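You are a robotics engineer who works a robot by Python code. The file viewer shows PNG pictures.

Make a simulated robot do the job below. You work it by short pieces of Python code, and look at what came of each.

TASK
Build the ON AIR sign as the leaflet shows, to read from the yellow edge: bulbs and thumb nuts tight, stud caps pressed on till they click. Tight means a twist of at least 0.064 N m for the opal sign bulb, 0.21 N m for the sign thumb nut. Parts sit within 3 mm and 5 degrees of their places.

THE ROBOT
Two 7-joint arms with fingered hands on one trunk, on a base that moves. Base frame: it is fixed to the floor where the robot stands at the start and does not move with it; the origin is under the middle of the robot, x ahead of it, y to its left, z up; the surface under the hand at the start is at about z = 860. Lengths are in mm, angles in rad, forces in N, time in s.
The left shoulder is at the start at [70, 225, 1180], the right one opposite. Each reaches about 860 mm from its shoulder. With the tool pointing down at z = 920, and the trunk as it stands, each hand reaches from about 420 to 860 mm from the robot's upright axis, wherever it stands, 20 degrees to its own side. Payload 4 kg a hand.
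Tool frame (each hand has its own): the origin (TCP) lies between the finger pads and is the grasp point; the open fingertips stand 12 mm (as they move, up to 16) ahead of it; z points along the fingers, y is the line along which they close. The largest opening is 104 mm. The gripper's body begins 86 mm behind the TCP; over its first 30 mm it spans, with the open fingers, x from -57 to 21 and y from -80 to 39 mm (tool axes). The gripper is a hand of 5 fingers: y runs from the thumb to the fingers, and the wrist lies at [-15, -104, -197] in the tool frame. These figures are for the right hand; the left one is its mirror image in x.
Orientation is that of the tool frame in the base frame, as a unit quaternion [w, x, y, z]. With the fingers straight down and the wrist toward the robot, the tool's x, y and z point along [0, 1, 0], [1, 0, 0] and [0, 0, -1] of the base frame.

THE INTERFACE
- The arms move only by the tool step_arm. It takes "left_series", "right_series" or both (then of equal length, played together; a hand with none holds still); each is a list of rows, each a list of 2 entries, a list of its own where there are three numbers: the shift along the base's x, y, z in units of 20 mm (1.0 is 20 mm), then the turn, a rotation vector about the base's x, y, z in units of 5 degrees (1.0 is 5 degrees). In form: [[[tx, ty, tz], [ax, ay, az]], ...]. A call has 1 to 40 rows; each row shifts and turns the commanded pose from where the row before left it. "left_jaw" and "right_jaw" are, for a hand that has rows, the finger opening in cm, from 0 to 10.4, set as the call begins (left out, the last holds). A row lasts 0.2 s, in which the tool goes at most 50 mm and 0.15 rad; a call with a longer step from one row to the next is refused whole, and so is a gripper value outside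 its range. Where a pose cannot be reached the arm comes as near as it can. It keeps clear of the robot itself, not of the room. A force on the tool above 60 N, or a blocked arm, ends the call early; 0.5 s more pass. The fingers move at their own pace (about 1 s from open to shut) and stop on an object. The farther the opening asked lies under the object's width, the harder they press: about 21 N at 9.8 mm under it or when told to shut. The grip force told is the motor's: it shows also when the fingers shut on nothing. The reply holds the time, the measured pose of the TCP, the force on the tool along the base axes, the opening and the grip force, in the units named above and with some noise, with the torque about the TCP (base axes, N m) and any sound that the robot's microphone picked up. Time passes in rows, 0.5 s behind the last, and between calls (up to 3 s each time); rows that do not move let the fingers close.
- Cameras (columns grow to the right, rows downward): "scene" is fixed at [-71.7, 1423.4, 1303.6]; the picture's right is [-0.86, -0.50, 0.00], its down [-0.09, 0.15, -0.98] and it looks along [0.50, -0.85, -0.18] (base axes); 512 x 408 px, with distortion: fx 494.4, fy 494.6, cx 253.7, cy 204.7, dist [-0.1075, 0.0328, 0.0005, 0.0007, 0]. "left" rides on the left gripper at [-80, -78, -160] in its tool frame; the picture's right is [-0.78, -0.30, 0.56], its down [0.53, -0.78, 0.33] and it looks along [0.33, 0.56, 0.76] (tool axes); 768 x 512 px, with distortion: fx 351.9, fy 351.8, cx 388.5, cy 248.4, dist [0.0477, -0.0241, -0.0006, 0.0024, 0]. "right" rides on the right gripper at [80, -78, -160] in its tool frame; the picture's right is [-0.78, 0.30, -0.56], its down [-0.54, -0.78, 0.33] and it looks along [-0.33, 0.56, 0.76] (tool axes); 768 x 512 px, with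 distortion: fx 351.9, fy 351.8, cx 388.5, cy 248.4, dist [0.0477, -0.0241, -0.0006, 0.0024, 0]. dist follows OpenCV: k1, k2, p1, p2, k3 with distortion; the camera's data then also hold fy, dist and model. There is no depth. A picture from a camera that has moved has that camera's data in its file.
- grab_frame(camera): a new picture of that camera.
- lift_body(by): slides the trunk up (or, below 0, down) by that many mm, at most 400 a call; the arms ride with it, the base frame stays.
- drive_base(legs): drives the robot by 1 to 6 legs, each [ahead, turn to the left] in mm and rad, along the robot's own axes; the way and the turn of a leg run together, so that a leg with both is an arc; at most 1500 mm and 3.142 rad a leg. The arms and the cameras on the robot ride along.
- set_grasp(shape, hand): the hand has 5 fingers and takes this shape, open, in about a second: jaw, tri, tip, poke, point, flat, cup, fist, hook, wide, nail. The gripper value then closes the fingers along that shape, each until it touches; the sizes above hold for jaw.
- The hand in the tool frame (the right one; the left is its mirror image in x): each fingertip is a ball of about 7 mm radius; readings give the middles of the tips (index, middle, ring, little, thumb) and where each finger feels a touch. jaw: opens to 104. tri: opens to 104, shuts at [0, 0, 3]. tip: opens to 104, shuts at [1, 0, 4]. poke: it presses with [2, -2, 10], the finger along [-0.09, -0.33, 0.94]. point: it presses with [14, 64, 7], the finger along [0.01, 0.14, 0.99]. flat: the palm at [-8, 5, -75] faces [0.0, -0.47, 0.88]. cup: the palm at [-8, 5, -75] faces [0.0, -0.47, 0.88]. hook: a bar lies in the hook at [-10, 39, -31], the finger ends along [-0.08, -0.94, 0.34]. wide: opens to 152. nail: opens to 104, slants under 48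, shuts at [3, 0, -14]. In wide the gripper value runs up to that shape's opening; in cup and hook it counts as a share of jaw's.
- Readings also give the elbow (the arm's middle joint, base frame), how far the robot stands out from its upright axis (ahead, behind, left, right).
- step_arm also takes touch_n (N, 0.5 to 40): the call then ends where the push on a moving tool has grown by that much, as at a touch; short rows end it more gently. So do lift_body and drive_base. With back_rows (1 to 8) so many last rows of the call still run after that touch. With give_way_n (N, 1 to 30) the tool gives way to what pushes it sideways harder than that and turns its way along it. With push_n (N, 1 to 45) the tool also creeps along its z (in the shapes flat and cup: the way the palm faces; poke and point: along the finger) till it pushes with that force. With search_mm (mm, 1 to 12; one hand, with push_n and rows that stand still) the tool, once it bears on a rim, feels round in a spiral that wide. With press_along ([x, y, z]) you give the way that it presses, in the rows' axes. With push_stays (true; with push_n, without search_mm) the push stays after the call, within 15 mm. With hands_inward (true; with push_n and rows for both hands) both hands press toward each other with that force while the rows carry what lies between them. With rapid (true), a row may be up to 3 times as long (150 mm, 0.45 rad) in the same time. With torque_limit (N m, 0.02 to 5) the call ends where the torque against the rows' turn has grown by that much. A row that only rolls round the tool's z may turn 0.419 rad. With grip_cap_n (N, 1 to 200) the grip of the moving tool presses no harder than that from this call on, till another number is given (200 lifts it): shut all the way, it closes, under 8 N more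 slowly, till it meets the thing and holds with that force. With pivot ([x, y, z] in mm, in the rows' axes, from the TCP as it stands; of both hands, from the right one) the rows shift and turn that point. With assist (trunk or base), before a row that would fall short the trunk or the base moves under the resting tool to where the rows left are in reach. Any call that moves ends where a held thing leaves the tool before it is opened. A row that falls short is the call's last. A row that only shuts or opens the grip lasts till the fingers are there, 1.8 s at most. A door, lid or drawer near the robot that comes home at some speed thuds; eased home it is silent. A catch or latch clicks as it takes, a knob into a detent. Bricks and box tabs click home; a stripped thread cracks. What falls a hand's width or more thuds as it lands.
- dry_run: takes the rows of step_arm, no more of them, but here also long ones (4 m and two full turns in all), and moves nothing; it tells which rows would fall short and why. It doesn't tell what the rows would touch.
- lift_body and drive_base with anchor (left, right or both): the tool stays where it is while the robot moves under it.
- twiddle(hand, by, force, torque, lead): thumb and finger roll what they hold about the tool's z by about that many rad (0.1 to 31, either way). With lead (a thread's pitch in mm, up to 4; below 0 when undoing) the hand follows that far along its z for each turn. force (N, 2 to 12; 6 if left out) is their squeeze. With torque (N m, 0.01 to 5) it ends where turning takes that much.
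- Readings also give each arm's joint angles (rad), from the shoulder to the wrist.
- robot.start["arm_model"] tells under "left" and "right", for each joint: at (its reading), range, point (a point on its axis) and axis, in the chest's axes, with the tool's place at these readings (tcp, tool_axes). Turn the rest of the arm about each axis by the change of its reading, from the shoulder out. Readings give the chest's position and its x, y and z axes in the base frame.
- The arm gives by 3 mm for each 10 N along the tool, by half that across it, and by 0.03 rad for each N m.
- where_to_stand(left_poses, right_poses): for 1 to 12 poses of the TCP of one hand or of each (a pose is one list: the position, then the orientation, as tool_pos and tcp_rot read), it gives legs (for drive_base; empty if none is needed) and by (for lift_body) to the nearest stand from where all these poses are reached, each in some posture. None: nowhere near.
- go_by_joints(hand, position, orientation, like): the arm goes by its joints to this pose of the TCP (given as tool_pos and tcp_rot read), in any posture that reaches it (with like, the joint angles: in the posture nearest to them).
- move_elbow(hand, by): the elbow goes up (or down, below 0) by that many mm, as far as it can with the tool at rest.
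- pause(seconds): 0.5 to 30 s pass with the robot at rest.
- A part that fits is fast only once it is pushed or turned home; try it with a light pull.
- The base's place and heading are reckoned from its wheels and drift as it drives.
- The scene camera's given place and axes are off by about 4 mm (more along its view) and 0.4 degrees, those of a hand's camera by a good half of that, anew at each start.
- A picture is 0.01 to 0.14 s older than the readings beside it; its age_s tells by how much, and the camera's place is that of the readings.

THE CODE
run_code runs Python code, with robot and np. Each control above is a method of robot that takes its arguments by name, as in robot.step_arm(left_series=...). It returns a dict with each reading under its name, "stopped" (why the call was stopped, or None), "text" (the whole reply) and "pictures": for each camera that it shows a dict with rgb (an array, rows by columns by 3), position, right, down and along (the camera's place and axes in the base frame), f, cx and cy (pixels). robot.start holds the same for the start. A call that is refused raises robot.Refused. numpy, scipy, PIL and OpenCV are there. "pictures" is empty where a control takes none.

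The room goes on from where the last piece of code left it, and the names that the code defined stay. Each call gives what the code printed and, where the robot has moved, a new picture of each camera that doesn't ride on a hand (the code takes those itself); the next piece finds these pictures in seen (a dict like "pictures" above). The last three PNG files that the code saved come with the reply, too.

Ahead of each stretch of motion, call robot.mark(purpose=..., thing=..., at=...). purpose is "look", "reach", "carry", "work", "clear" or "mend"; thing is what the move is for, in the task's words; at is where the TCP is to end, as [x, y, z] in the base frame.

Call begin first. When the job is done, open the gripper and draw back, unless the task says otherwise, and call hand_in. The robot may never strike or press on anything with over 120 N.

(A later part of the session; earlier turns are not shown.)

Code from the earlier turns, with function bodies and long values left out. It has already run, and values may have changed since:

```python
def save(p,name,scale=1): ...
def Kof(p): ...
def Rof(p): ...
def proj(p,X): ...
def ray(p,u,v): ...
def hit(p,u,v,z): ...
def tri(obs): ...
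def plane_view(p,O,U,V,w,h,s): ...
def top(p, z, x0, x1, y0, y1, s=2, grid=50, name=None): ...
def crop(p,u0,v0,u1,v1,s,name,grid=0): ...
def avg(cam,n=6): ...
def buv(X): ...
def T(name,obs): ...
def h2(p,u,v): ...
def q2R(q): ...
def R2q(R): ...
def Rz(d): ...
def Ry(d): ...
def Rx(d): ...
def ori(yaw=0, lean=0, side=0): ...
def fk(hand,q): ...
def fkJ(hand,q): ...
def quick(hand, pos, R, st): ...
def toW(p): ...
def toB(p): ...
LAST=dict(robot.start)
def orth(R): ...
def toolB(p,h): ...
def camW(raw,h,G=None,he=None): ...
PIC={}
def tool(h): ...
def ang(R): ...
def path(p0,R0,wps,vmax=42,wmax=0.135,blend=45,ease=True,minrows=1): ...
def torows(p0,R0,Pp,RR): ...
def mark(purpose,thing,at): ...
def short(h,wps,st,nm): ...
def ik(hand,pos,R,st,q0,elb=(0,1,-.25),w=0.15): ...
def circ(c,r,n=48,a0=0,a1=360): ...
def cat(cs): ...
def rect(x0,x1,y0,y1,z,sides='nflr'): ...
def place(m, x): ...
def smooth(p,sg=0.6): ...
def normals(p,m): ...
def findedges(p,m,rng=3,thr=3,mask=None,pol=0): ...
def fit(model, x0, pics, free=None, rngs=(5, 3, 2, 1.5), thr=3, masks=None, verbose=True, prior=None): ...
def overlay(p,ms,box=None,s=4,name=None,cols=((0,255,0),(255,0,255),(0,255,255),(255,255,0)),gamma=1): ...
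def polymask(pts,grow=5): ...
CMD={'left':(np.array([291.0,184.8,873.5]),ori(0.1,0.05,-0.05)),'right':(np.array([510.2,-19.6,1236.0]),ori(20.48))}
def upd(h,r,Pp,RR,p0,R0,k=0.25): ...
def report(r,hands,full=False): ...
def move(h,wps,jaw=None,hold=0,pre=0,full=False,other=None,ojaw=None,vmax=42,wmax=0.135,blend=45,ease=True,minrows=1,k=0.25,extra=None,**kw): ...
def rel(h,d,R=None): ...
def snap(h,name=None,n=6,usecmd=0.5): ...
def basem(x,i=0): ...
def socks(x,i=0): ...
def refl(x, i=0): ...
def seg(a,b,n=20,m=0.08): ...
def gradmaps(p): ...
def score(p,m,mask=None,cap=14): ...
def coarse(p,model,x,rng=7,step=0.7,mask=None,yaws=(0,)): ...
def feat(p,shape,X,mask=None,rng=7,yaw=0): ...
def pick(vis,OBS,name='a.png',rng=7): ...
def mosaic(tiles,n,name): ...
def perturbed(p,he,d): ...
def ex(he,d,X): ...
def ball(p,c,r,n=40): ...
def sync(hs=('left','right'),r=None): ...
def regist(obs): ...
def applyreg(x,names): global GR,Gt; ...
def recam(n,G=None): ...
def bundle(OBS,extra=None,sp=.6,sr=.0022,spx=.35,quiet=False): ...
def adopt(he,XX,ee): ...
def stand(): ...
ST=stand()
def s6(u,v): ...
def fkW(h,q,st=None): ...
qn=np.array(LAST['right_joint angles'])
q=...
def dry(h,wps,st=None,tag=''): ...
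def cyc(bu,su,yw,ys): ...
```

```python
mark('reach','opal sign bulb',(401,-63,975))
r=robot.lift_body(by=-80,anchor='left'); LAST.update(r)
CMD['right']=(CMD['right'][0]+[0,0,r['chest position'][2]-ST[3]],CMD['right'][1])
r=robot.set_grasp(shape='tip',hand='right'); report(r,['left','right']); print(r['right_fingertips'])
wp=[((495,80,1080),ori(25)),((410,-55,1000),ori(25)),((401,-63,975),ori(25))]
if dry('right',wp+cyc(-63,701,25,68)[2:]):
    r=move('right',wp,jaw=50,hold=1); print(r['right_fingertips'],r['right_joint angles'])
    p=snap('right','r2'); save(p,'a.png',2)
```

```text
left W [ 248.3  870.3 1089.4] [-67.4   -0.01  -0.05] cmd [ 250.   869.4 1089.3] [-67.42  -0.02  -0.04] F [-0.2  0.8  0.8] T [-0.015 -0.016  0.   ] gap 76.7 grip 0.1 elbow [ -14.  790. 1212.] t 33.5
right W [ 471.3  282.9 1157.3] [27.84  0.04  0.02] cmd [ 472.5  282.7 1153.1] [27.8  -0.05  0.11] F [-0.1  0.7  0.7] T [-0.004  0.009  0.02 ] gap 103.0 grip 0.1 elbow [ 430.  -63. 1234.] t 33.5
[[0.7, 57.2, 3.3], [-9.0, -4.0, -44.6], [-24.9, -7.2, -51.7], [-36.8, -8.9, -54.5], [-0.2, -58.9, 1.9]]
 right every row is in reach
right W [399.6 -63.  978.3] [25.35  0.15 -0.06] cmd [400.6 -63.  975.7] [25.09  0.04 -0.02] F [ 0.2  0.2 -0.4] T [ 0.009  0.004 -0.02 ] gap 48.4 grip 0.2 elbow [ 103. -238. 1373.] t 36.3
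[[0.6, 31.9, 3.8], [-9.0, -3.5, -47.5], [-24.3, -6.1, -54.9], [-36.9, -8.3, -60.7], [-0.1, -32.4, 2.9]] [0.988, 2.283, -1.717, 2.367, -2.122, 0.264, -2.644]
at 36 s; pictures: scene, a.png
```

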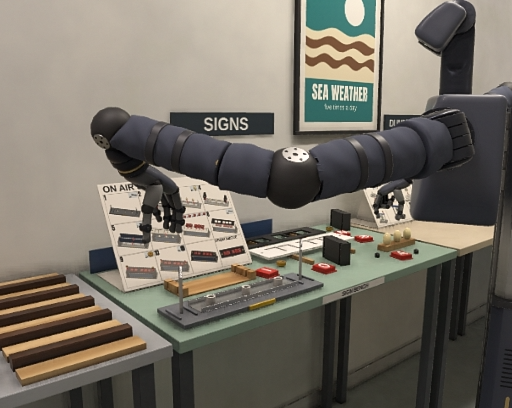

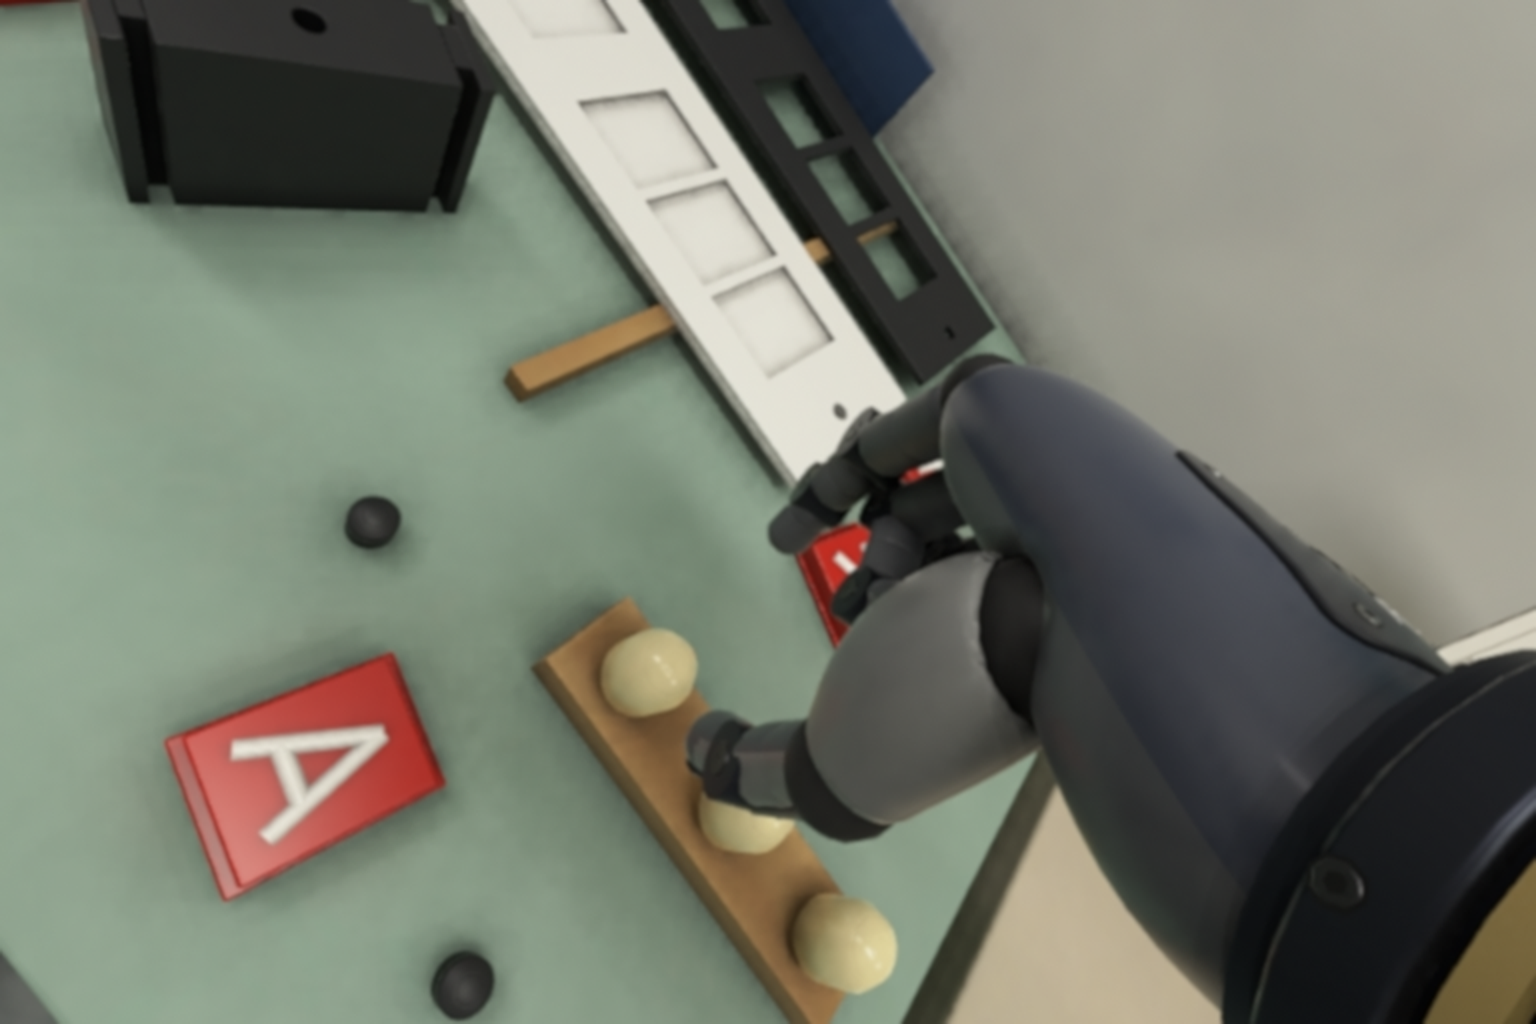

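```python
CMD['right']=(np.array([400.0,-63,978.8]),CMD['right'][1])
def ellip(p,c,a,h,n=48,Rm=np.eye(3),a0=0,a1=360):
    A=Rm@np.diag([a,a,h]); e=np.linalg.solve(A,p['position']-np.array(c)); D=np.linalg.norm(e); e/=D
    u=np.cross([0,0,1.],e);u/=np.linalg.norm(u);v=np.cross(e,u); t=np.radians(np.linspace(a0,a1,n,endpoint=False))[:,None]
    P_=e/D+np.sqrt(1-1/D**2)*(np.cos(t)*u+np.sin(t)*v); T_=(-np.sin(t)*u+np.cos(t)*v)@A.T
    return np.array(c)+P_@A.T,T_/np.linalg.norm(T_,axis=1)[:,None]
pics=[PIC['r2'],PIC['r0']]
xb=fit(lambda x,i:ellip(pics[i],x[:3],x[3],x[4]),[400,-63,902,14,20],pics,rngs=(6,4,2,1.5))
p=PIC['r2']
ss=PIC['s0']
xs_=fit(lambda x,i:ellip(ss,x[:3],x[3],x[4],a0=-60,a1=240),[401.3,-62,902,14,20],[ss],free=[0,2,3,4],rngs=(2,1.5))
x3=fit(lambda x,i:ellip(p,x[:3],x[3],x[4]),[xb[0],-183,*xb[2:]],[p],free=[0,1],rngs=(6,4,2,1.5))
x2=fit(lambda x,i:ellip(p,x[:3],x[3],x[4],a0=170,a1=370),[xb[0],(xb[1]+x3[1])/2,*xb[2:]],[p],free=[0,1],rngs=(2,1.5))
tips=[p['tp']+p['tR']@np.array(t) for t in p['tips']]
overlay(p,[ellip(p,x[:3],x[3],x[4]) for x in (xb,x2,x3)]+[cat([ball(p,tips[0],7),ball(p,tips[4],7)])],box=[250,230,480,512],s=4,name='a.png',gamma=.8)
overlay(ss,[ellip(ss,xs_[:3],xs_[3],xs_[4])],box=[372,220,422,258],s=24,name='b.png');
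crop(PIC['l0'],380,115,425,150,20,'c.png');
```

```text
fit [399.61 -64.99 899.55  14.36  24.94] n [48, 48] med 0.26 sd [0.18 0.13 0.49 0.13 0.64]
fit [400.35 -62.   898.13  14.06  21.9 ] n [45] med 0.11 sd [0.49 0.8  0.5  0.98]
fit [ 399.37 -184.52  899.55   14.36   24.94] n [47] med 0.33 sd [0.15 0.16]
fit [ 399.98 -125.13  899.55   14.36   24.94] n [36] med 0.46 sd [0.17 0.21]
at 36 s; pictures: a.png, b.png, c.png
```

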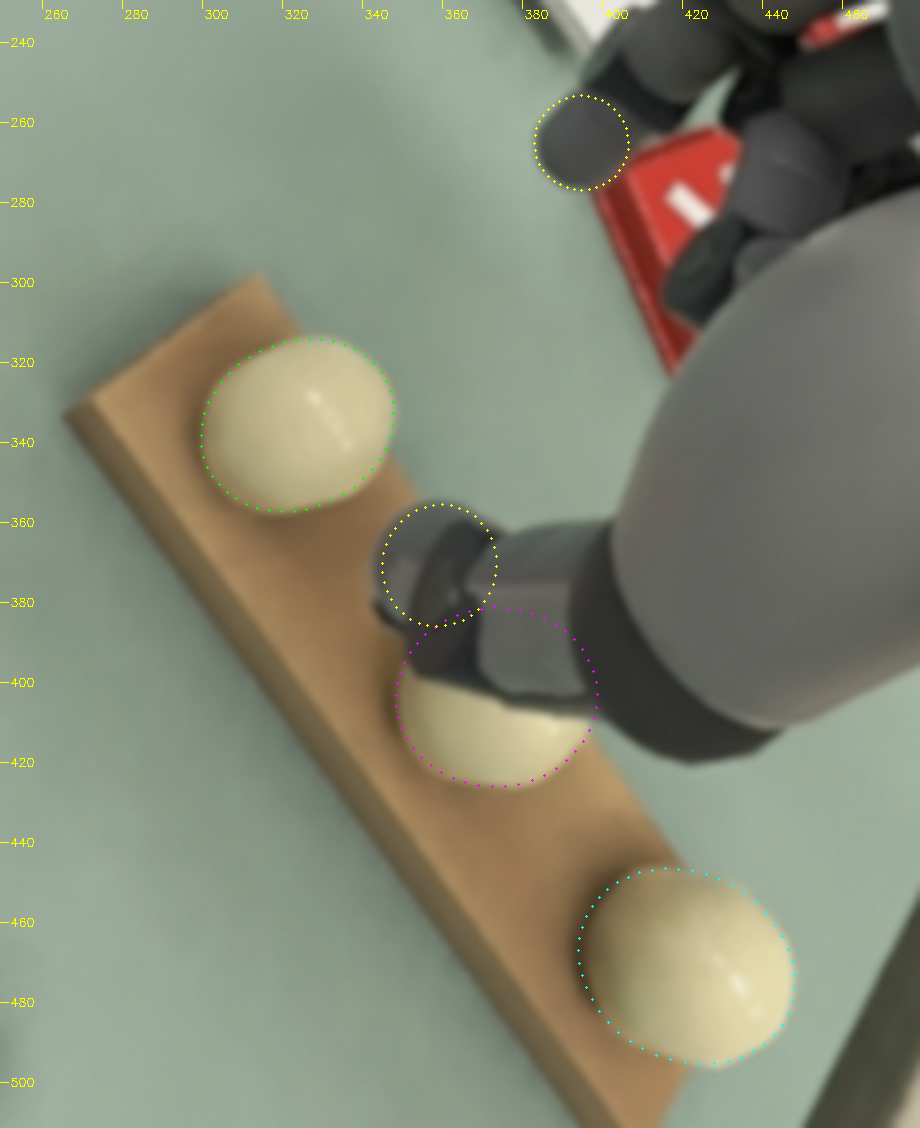

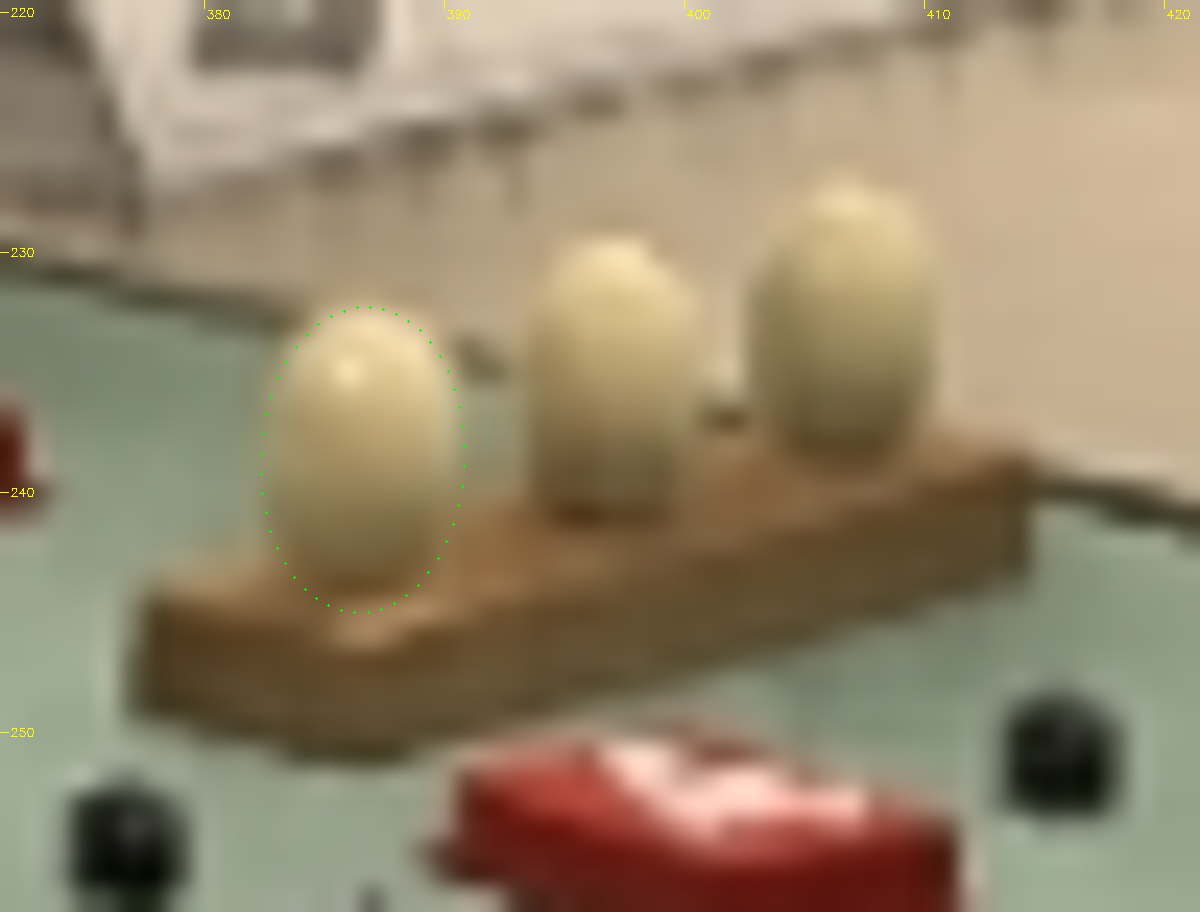

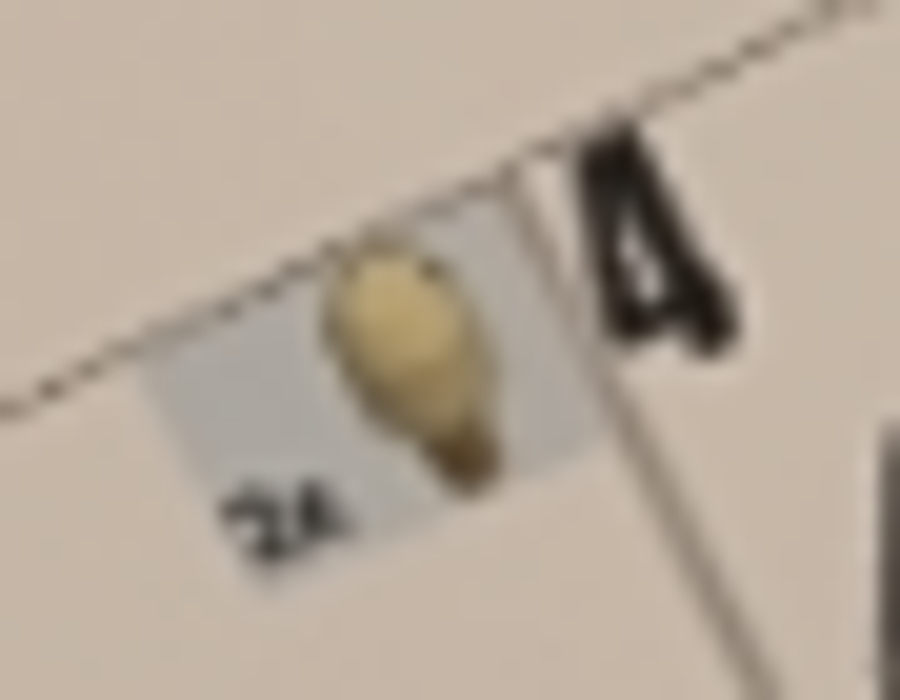

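```python
mark('reach','opal sign bulb',(399.6,-65,905))
r=move('right',[((399.6,-65,940),ori(25)),((399.6,-65,905),ori(25))],jaw=42,hold=1,blend=15,vmax=30)
p=snap('right','r3')
def intool(p,X): return p['tR'].T@(np.array(X)-p['tp'])
x=fit(lambda x,i:ellip(p,x[:3],x[3],x[4]),xb,[p],free=[0,1],rngs=(4,2,1.5)); print(intool(p,x[:3]))
tips=[p['tp']+p['tR']@np.array(t) for t in p['tips']]; print(p['tips'])
overlay(p,[ellip(p,x[:3],x[3],x[4]),cat([ball(p,tips[0],7),ball(p,tips[4],7)])],box=[300,230,480,420],s=5,name='a.png',gamma=.8);
```

```text
right W [400.  -63.1 903.6] [25.34  0.04 -0.09] cmd [399.4 -64.7 904.7] [25.08  0.01 -0.02] F [-0.2  0.  -0.7] T [0.   0.   0.03] gap 41.2 grip 0.0 elbow [ 110. -258. 1296.] t 37.7
fit [399.55 -64.28 899.55  14.36  24.94] n [41] med 0.47 sd [0.22 0.18]
[-0.87699887 -0.89248209  4.02856419]
[[-0.3, 29.1, 3.2], [-9.0, -3.5, -47.5], [-24.3, -6.1, -54.9], [-36.0, -8.0, -61.8], [0.1, -27.6, 3.0]]
at 38 s; pictures: scene, a.png
```

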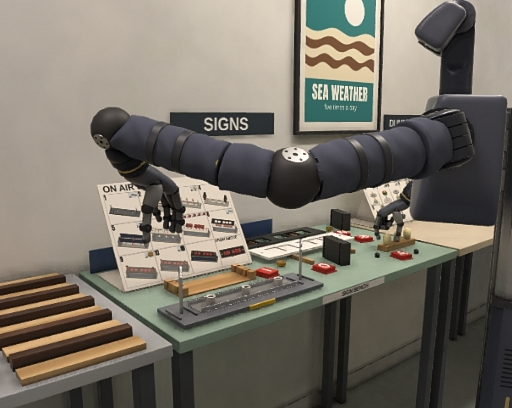

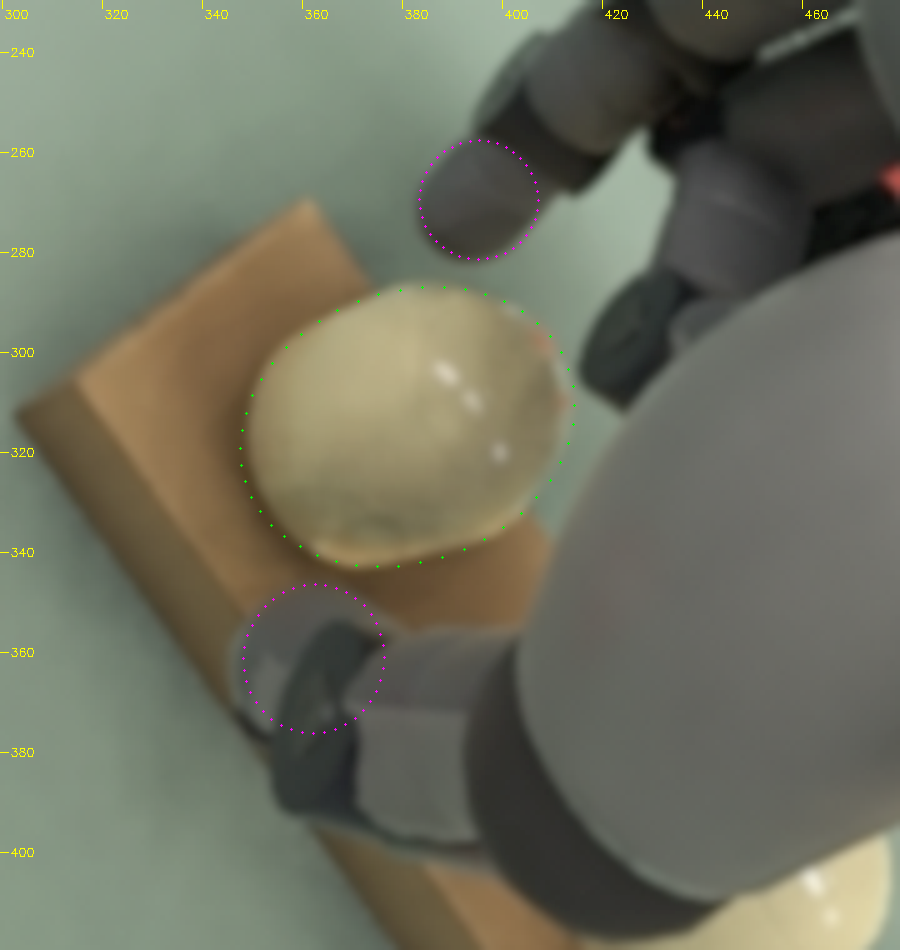

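```python
mark('reach','opal sign bulb',(399,-65.5,904.7))
r=move('right',[rel('right',(-0.4,-0.7,0))],jaw=0,hold=4,grip_cap_n=9); print(r['right_fingertips'])
p=snap('right','r4')
x=fit(lambda x,i:ellip(p,x[:3],x[3],x[4]),[*xb[:3],14.2,23.5],[p],free=[0,1],rngs=(4,2,1.5)); print(intool(p,x[:3]))
crop(p,300,230,480,420,5,'a.png',20)
if 22<r['right_finger_gap']<30:
    mark('carry','opal sign bulb',(400,-65,950))
    r=move('right',[rel('right',(0,0,45))],vmax=16,hold=1); print(r['right_fingertips'])
    p=snap('right','r5'); crop(p,300,230,480,420,5,'b.png',20)
    s=snap('scene','s2'); crop(s,365,195,425,260,14,'c.png',10)
```

```text
right_touch: [[0.2, 12.6, 3.9], -, -, -, [1.1, -13.7, 3.1]]
right W [399.8 -64.9 904. ] [24.82  0.14 -0.18] cmd [399.3 -65.3 904.5] [25.02  0.04 -0.06] F [-0.1  0.1 -0.4] T [ 0.005 -0.041 -0.03 ] gap 22.8 grip 9.0 elbow [ 107. -259. 1295.] t 39.7
[[0.4, 18.5, 4.4], [-8.0, -2.5, -55.9], [-24.9, -5.6, -63.8], [-35.6, -8.2, -69.0], [1.3, -20.7, 3.7]]
fit [398.36 -64.86 899.55  14.2   23.5 ] n [41] med 0.6 sd [0.15 0.12]
[ 0.62669151 -1.31820279  4.48378301]
   right_touch: [[0.2, 12.9, 2.9], -, -, -, [1.4, -13.7, 3.3]]
right W [400.2 -63.3 950. ] [24.85  0.03 -0.07] cmd [399.4 -65.  949.7] [24.98  0.04 -0.06] F [-0.3  0.6 -0.4] T [-0.046  0.036  0.01 ] gap 22.8 grip 8.7 elbow [ 102. -248. 1343.] t 41.2
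[[0.4, 18.5, 4.4], [-7.9, -1.4, -58.9], [-24.4, -5.1, -65.4], [-36.8, -5.7, -69.7], [1.3, -20.7, 3.7]]
at 41 s; pictures: scene, a.png, b.png, c.png
```

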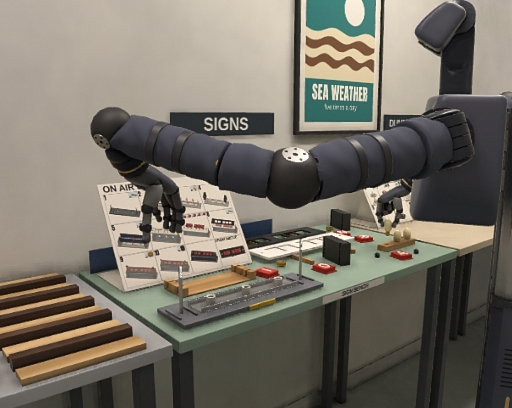

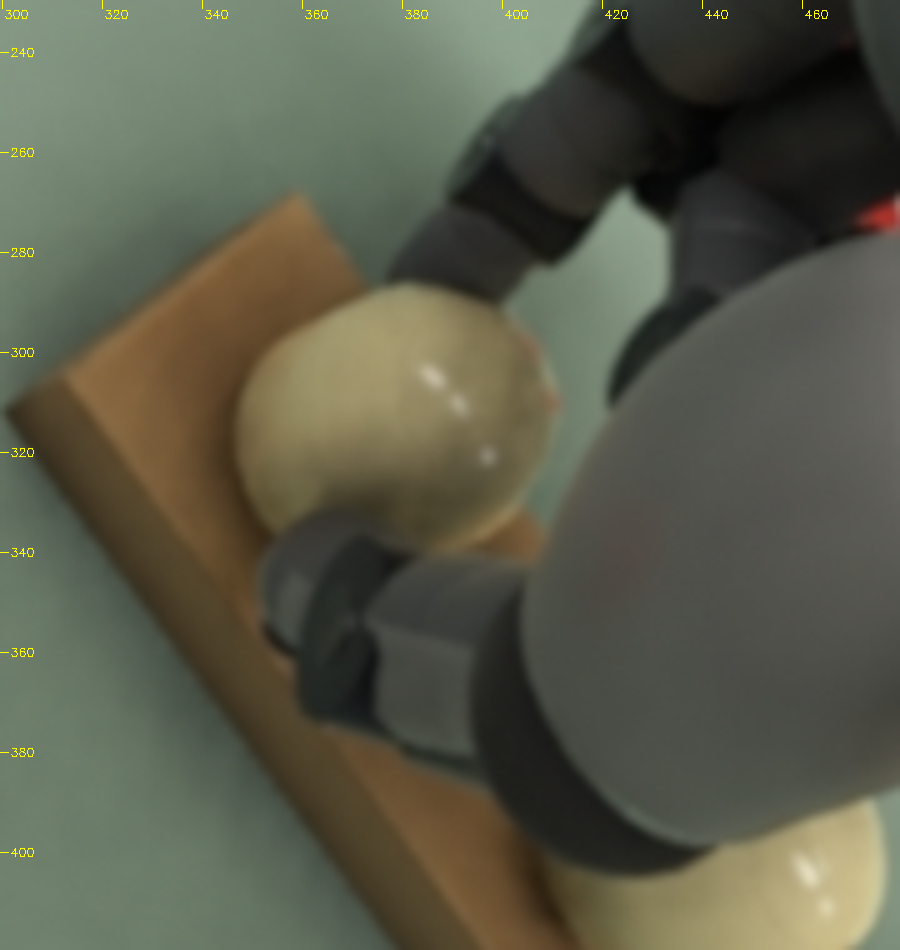

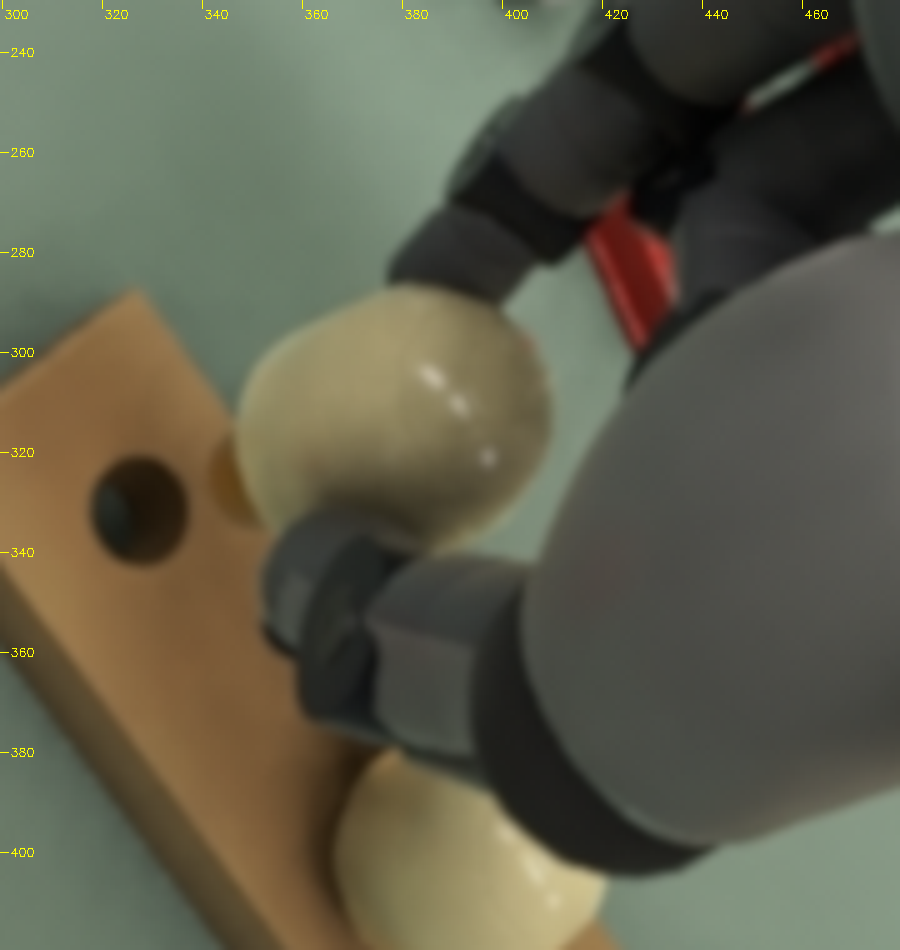

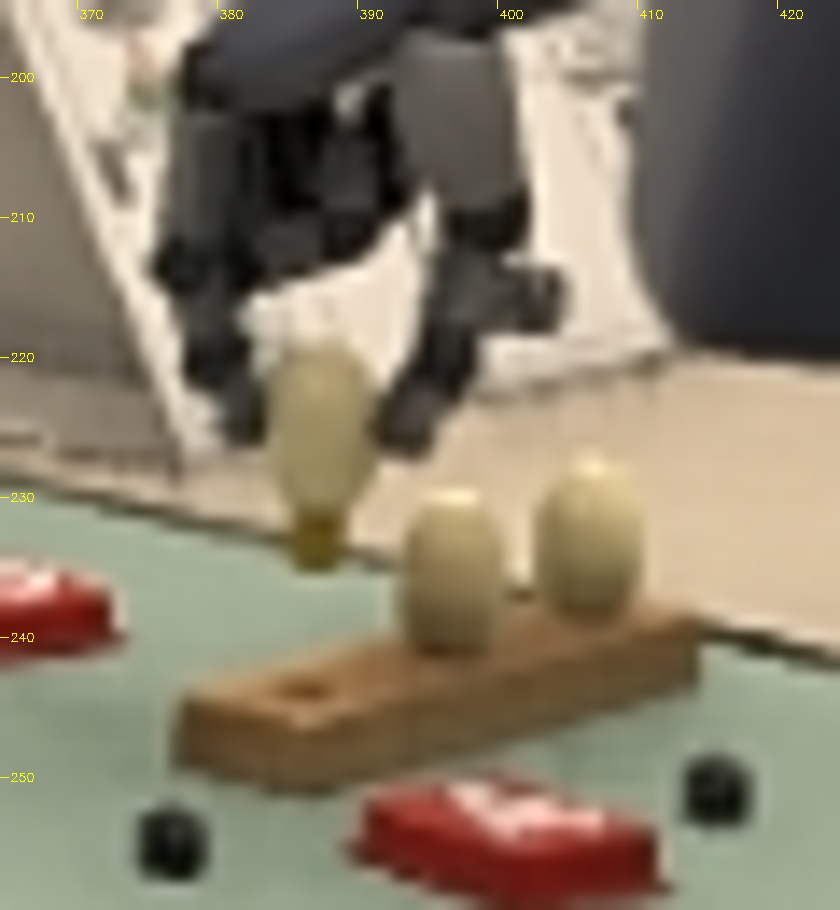

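```python
YS=66
def tcp_for(X,R,off): return np.array(X,float)-R@np.array(off,float)
tg=tcp_for((337.4,700.9,894+8),ori(YS),(0.7,-0.7,44))
wp=[((500,120,1000),ori(35)),((430,400,1020),ori(60)),((tg[0]+3,tg[1]-8,985),ori(YS)),(tg,ori(YS))]
mark('carry','opal sign bulb',tg)
if dry('right',wp):
    r=move('right',wp,hold=1,blend=35); print(r['right_fingertips'],r['right_joint angles'])
    p=snap('right','r6'); crop(p,280,230,460,420,5,'a.png',20)
    q=snap('left','l10'); crop(q,340,140,480,290,7,'b.png',10)
    s=snap('scene','s3'); crop(s,185,255,245,315,14,'c.png',10)
```

```text
right every row is in reach
   right_touch: [[0.3, 12.6, 4.6], -, -, -, [0.8, -13.8, 3.5]]
right W [340.8 701.6 947.7] [65.82 -0.03 -0.22] cmd [338.8 701.3 946.3] [65.95 -0.01 -0.05] F [-0.1 -0.7  0. ] T [-0.004  0.009 -0.01 ] gap 22.2 grip 9.1 elbow [ 363.  294. 1182.] t 46.6
[[0.4, 18.5, 4.4], [-7.9, -1.4, -58.9], [-24.4, -5.1, -65.4], [-36.8, -5.7, -69.7], [1.3, -20.7, 3.7]] [1.312, -0.216, -1.607, 1.073, -2.255, 0.976, -2.339]
at 47 s; pictures: scene, a.png, b.png, c.png
```

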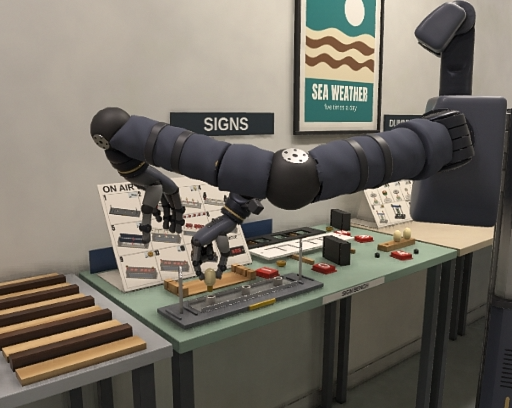

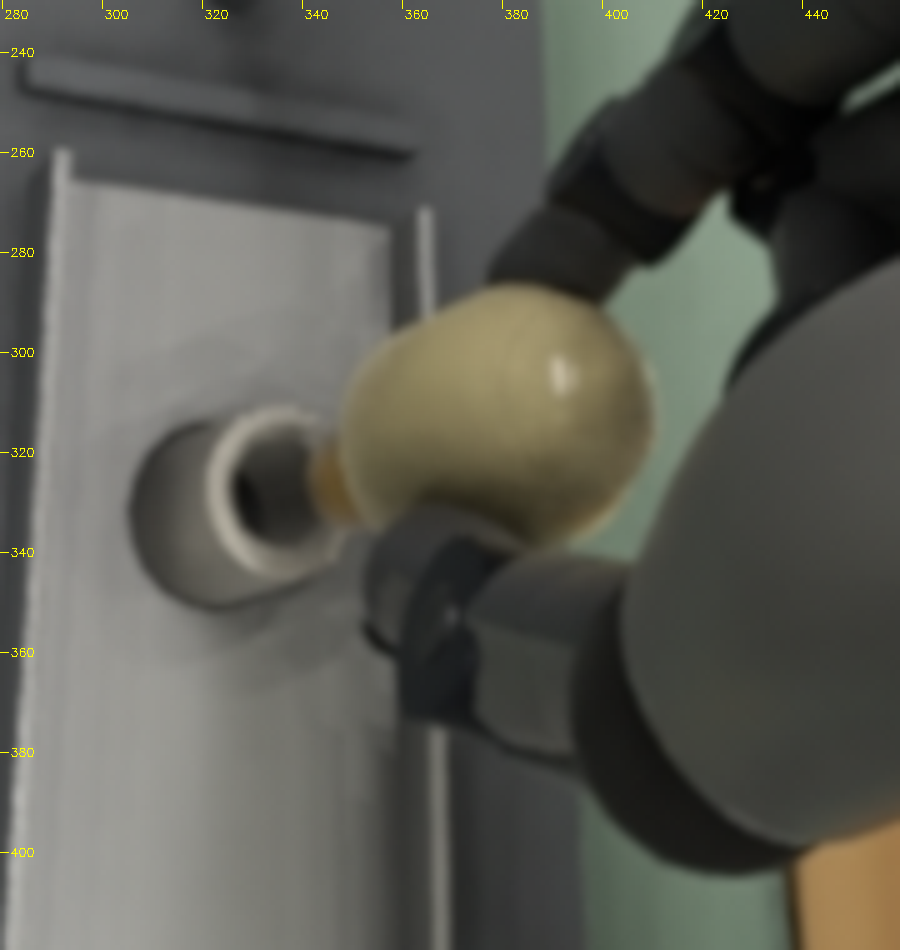

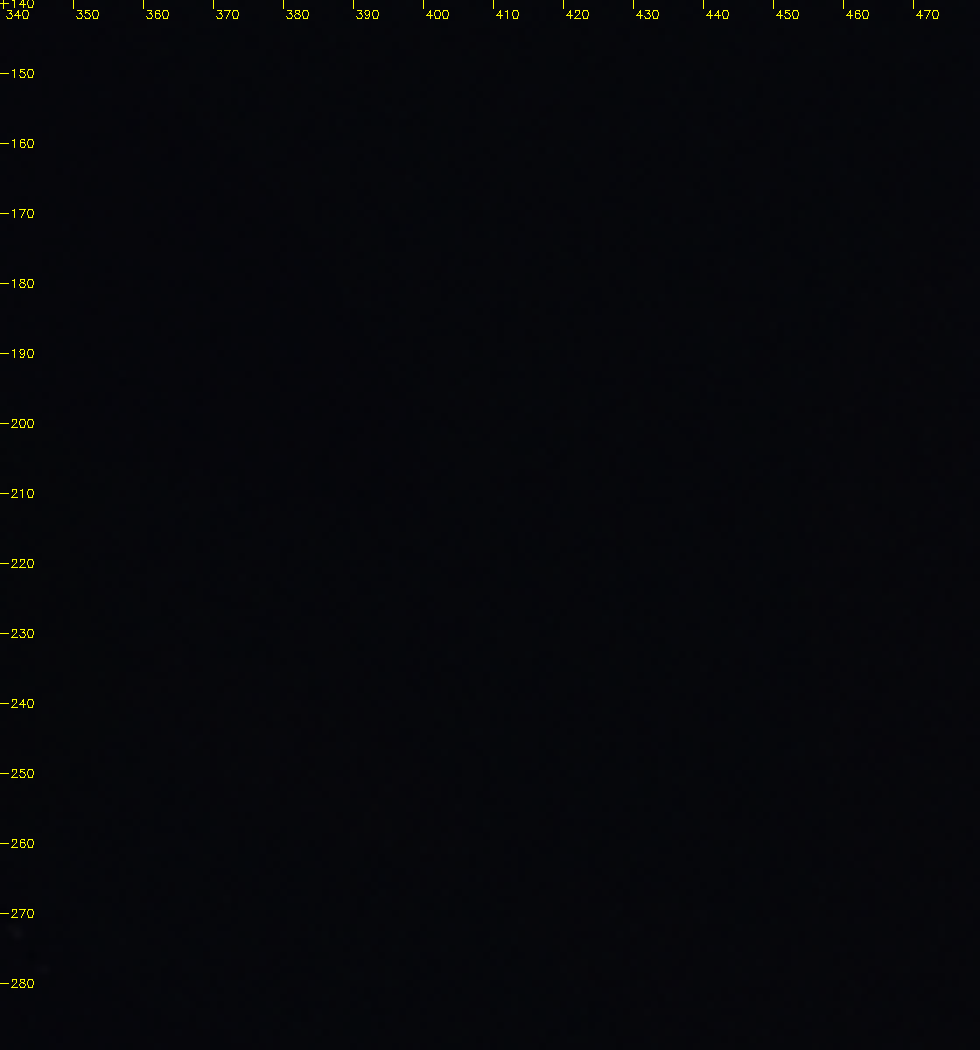

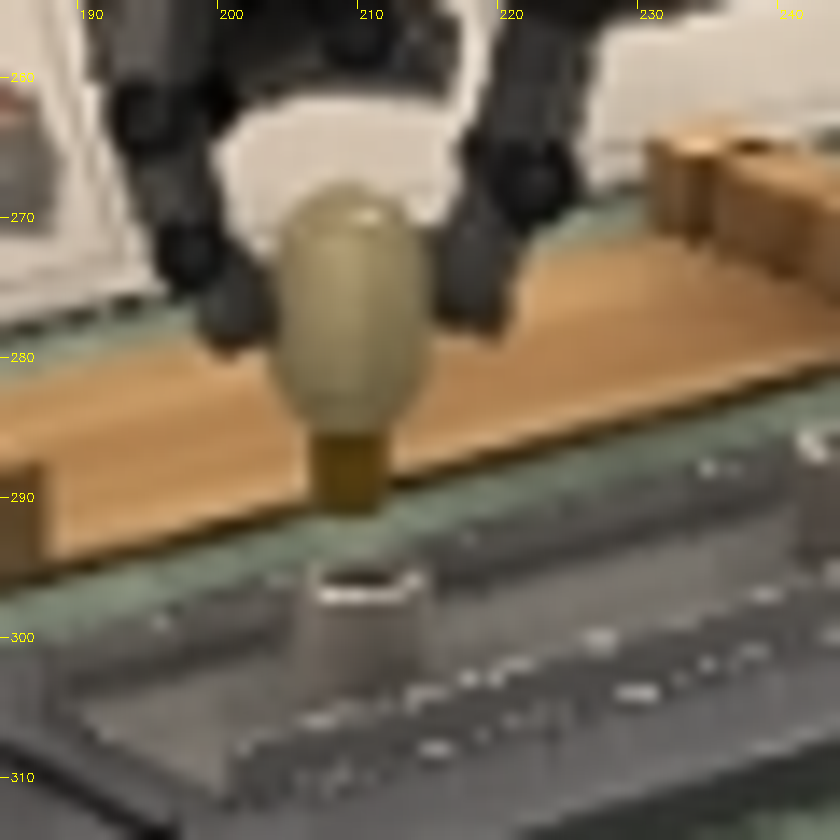

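```python
p=PIC['r6']
def sock1(x,i=0,a0=0,a1=360): return place(cat([circ((0,0,0),7.0,30,a0,a1),circ((0,0,0),10.8,30,a0,a1)]),[*x[:3],0])
def sockoff(p,X0,nm='a.png'):
    # bulb and thumb hide the part of the rim on the right of the picture
    mb=np.zeros((512,768),bool); mb[:,340:]=True
    x=fit(sock1,X0,[p],free=[0,1],masks=[mb],rngs=(3,2,1.5)); o=intool(p,x)
    bb=circ(p['tp']+p['tR']@[0.7,-0.7,43],6.2,30)
    overlay(p,[sock1(x),bb],box=[300,295,380,365],s=12,name=nm); return x,o
x,o=sockoff(p,[337.4,700.9,894.1]); print('socket in tool',o)
# scene: sideways offset between bulb base and socket
s=PIC['s3']
def cyl(p,c,r,z0,z1,n=12):
    d=np.array(c[:2])-p['position'][:2];d/=np.linalg.norm(d);t=np.array([-d[1],d[0]])
    return cat([seg((*(np.array(c[:2])+k*r*t),z0),(*(np.array(c[:2])+k*r*t),z1),n) for k in (-1,1)])
def side(s,c,r,z0,z1):
    d=np.array(c[:2])-s['position'][:2];d/=np.linalg.norm(d);t=np.array([-d[1],d[0]])
    x=fit(lambda x,i:cyl(s,np.array(c[:2])+x[0]*t,x[1],z0,z1),[0,r],[s],rngs=(2,1.2),verbose=False,thr=2); return x,t
for nm,r_,z0,z1 in [('glass',14,935,948),('base',6.3,906,916),('socket',11,878,890)]: print(nm,side(s,(338,701),r_,z0,z1))
```

```text
fit [339.47 701.34 894.1 ] n [36] med 0.16 sd [0.12 0.1 ]
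socket in tool [ 1.27359146 -0.74613141 53.5654171 ]
glass (array([ 0.06582713, 12.44293636]), array([0.55863191, 0.82941569]))
base (array([2.12880562, 5.55826859]), array([0.55863191, 0.82941569]))
socket (array([ 0.93386409, 10.7058875 ]), array([0.55863191, 0.82941569]))
at 47 s; pictures: a.png
```

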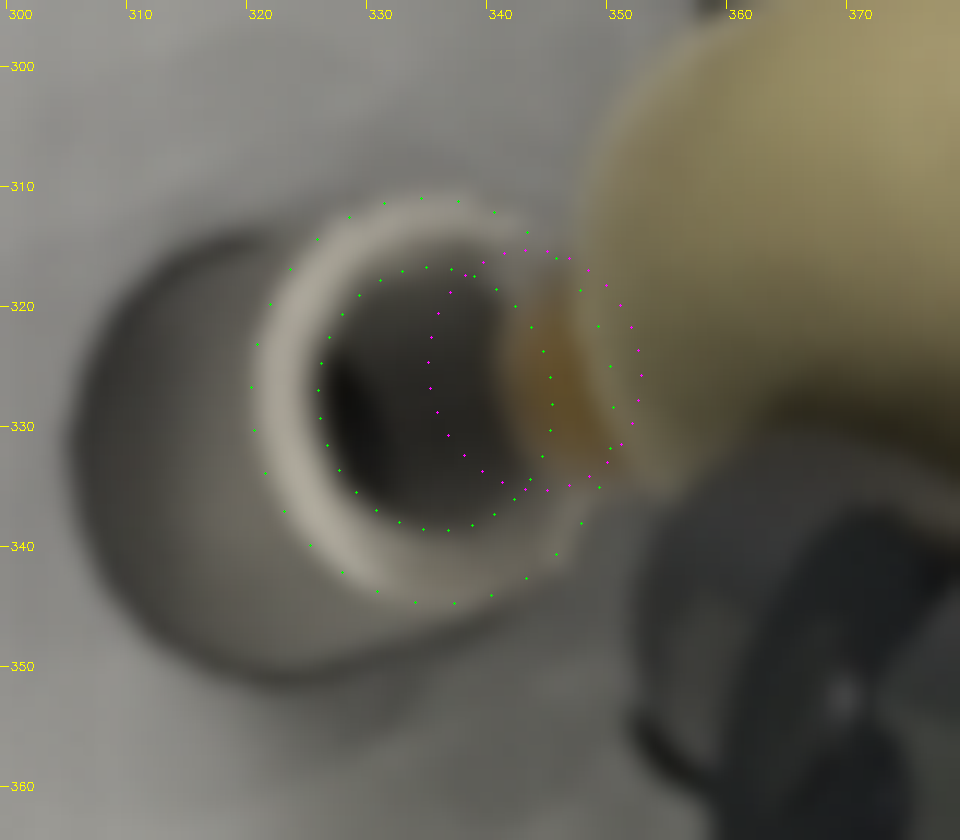

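```python
mark('carry','opal sign bulb',(337.5,700.8,925))
r=move('right',[rel('right',(-1.4,-0.5,-4)),rel('right',(-1.4,-0.5,-30))],vmax=3.5,blend=0,ease=False,touch_n=2)
p=snap('right','r7'); crop(p,280,230,460,420,5,'a.png',20)
s=snap('scene','s4'); crop(s,185,255,245,315,14,'c.png',10); print(r['right_fingertips'])
```

```text
right_touch: [[-0.7, 14.1, 4.2], -, -, -, [0.1, -12.9, 2.4]]
   stopped in row 7 (right hand): the force on the tool changed by as much as was asked; the commanded pose now lies on the row's line, as far along as the tool got
right W [337.5 700.1 928.8] [65.81 -0.07 -0.14] cmd [337.4 700.6 929.3] [65.92 -0.02 -0.08] F [-0.6  2.8 -1.8] T [0.009 0.004 0.   ] gap 21.7 grip 9.3 elbow [ 355.  297. 1172.] t 48.5
[[0.4, 18.5, 4.4], [-7.9, -1.4, -58.9], [-24.0, -3.4, -64.9], [-36.8, -5.7, -69.7], [0.0, -19.0, 2.7]]
at 48 s; pictures: scene, a.png, c.png
```

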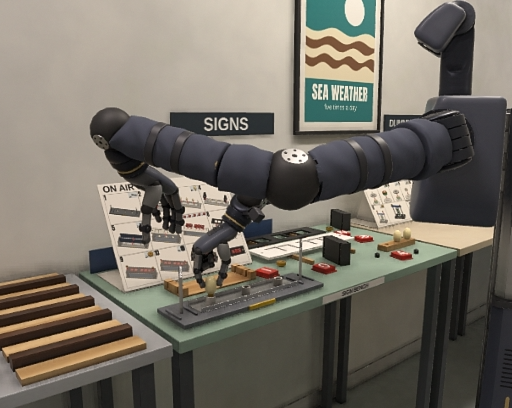

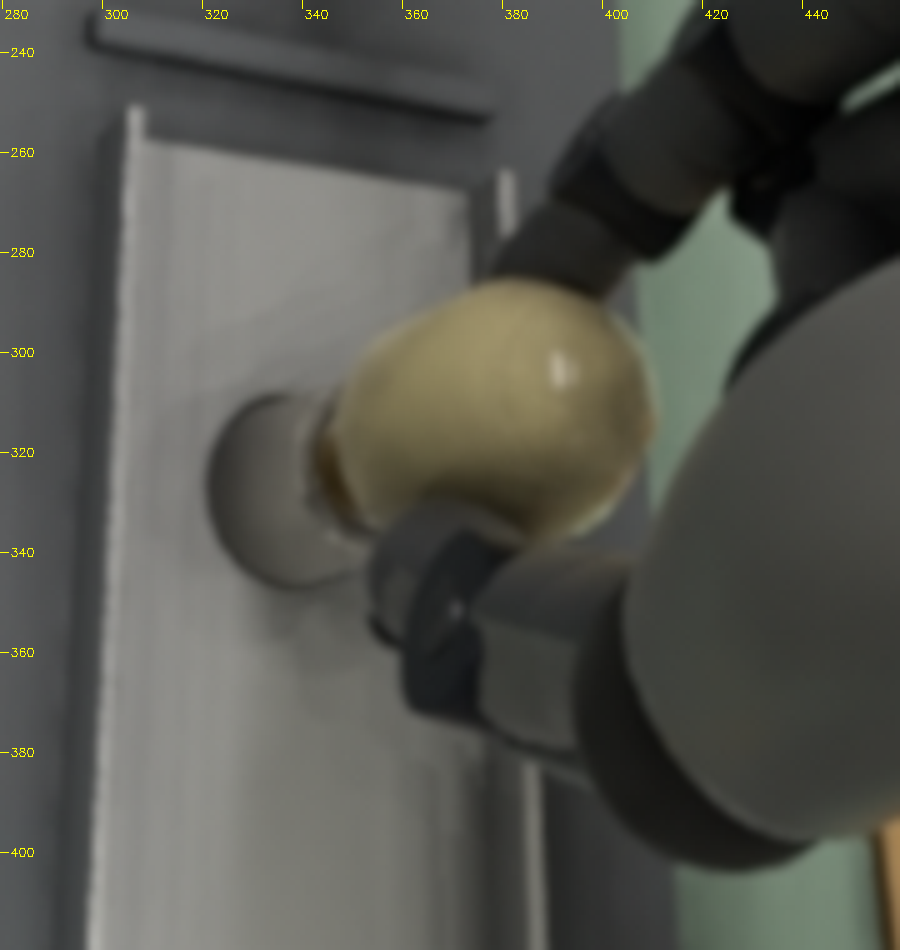

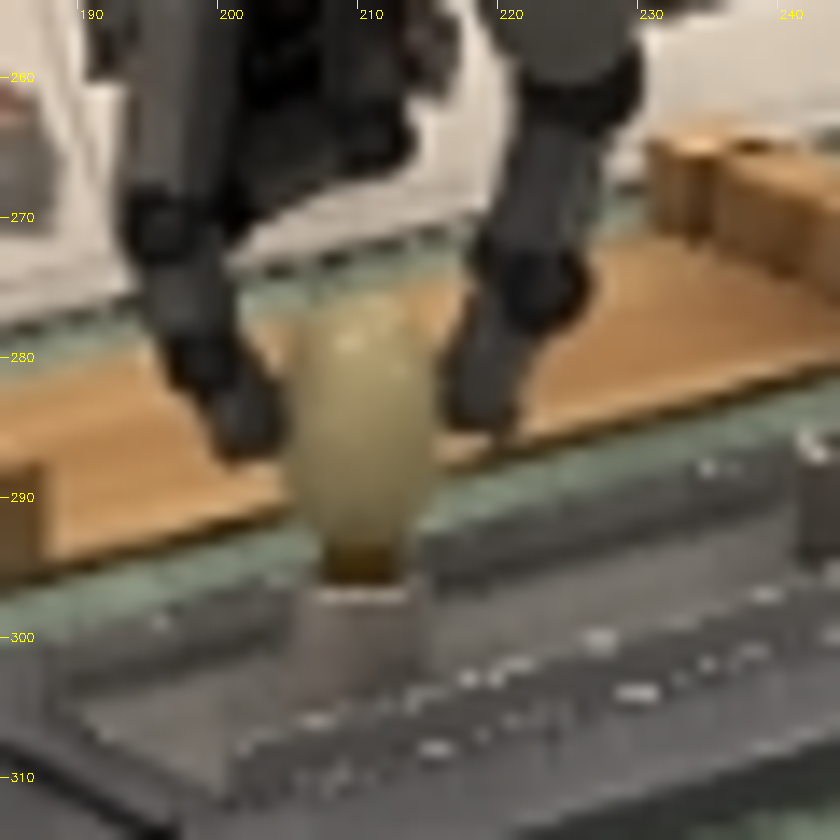

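```python
mark('work','opal sign bulb',(337.3,701.6,924))
r=move('right',[rel('right',(-0.1,1.0,-0.6))],hold=2)
r=robot.twiddle(hand='right',by=16,force=6,torque=0.09,lead=2.5); sync(['right'],r); report(r,['right']); print(r['right_fingertips'])
s=snap('scene','s5'); crop(s,185,255,245,315,14,'c.png',10)
p=snap('right','r8'); crop(p,280,230,460,420,5,'a.png',20);
```

```text
right_touch: [[0.2, 13.9, 3.7], -, -, -, [0.2, -14.3, 2.9]]
right W [337.9 700.7 928.5] [65.86 -0.01 -0.13] cmd [337.5 701.4 928.7] [65.9  -0.02 -0.09] F [-0.4  0.4 -2.5] T [-0.027  0.043  0.01 ] gap 22.0 grip 9.0 elbow [ 356.  297. 1173.] t 49.1
   right_touch: [[-0.5, 13.5, 3.7], -, -, -, [0.1, -13.9, 3.1]]
   fingers rolled: 14.294
   strokes: 20
   stopped: the wrist has no room to roll
right W [337.8 700.4 924.3] [65.87 -0.02 -0.12] cmd [337.2 700.7 924.5] [65.87 -0.02 -0.12] F [0.3 1.3 0.9] T [-0.022  0.002 -0.02 ] gap 22.4 grip 9.3 elbow [ 354.  294. 1169.] t 95.5
[[0.4, 18.5, 4.4], [-8.3, -1.6, -58.2], [-25.2, -3.7, -65.9], [-36.3, -4.8, -71.0], [-0.3, -19.4, 2.5]]
at 96 s; pictures: scene, c.png, a.png
```

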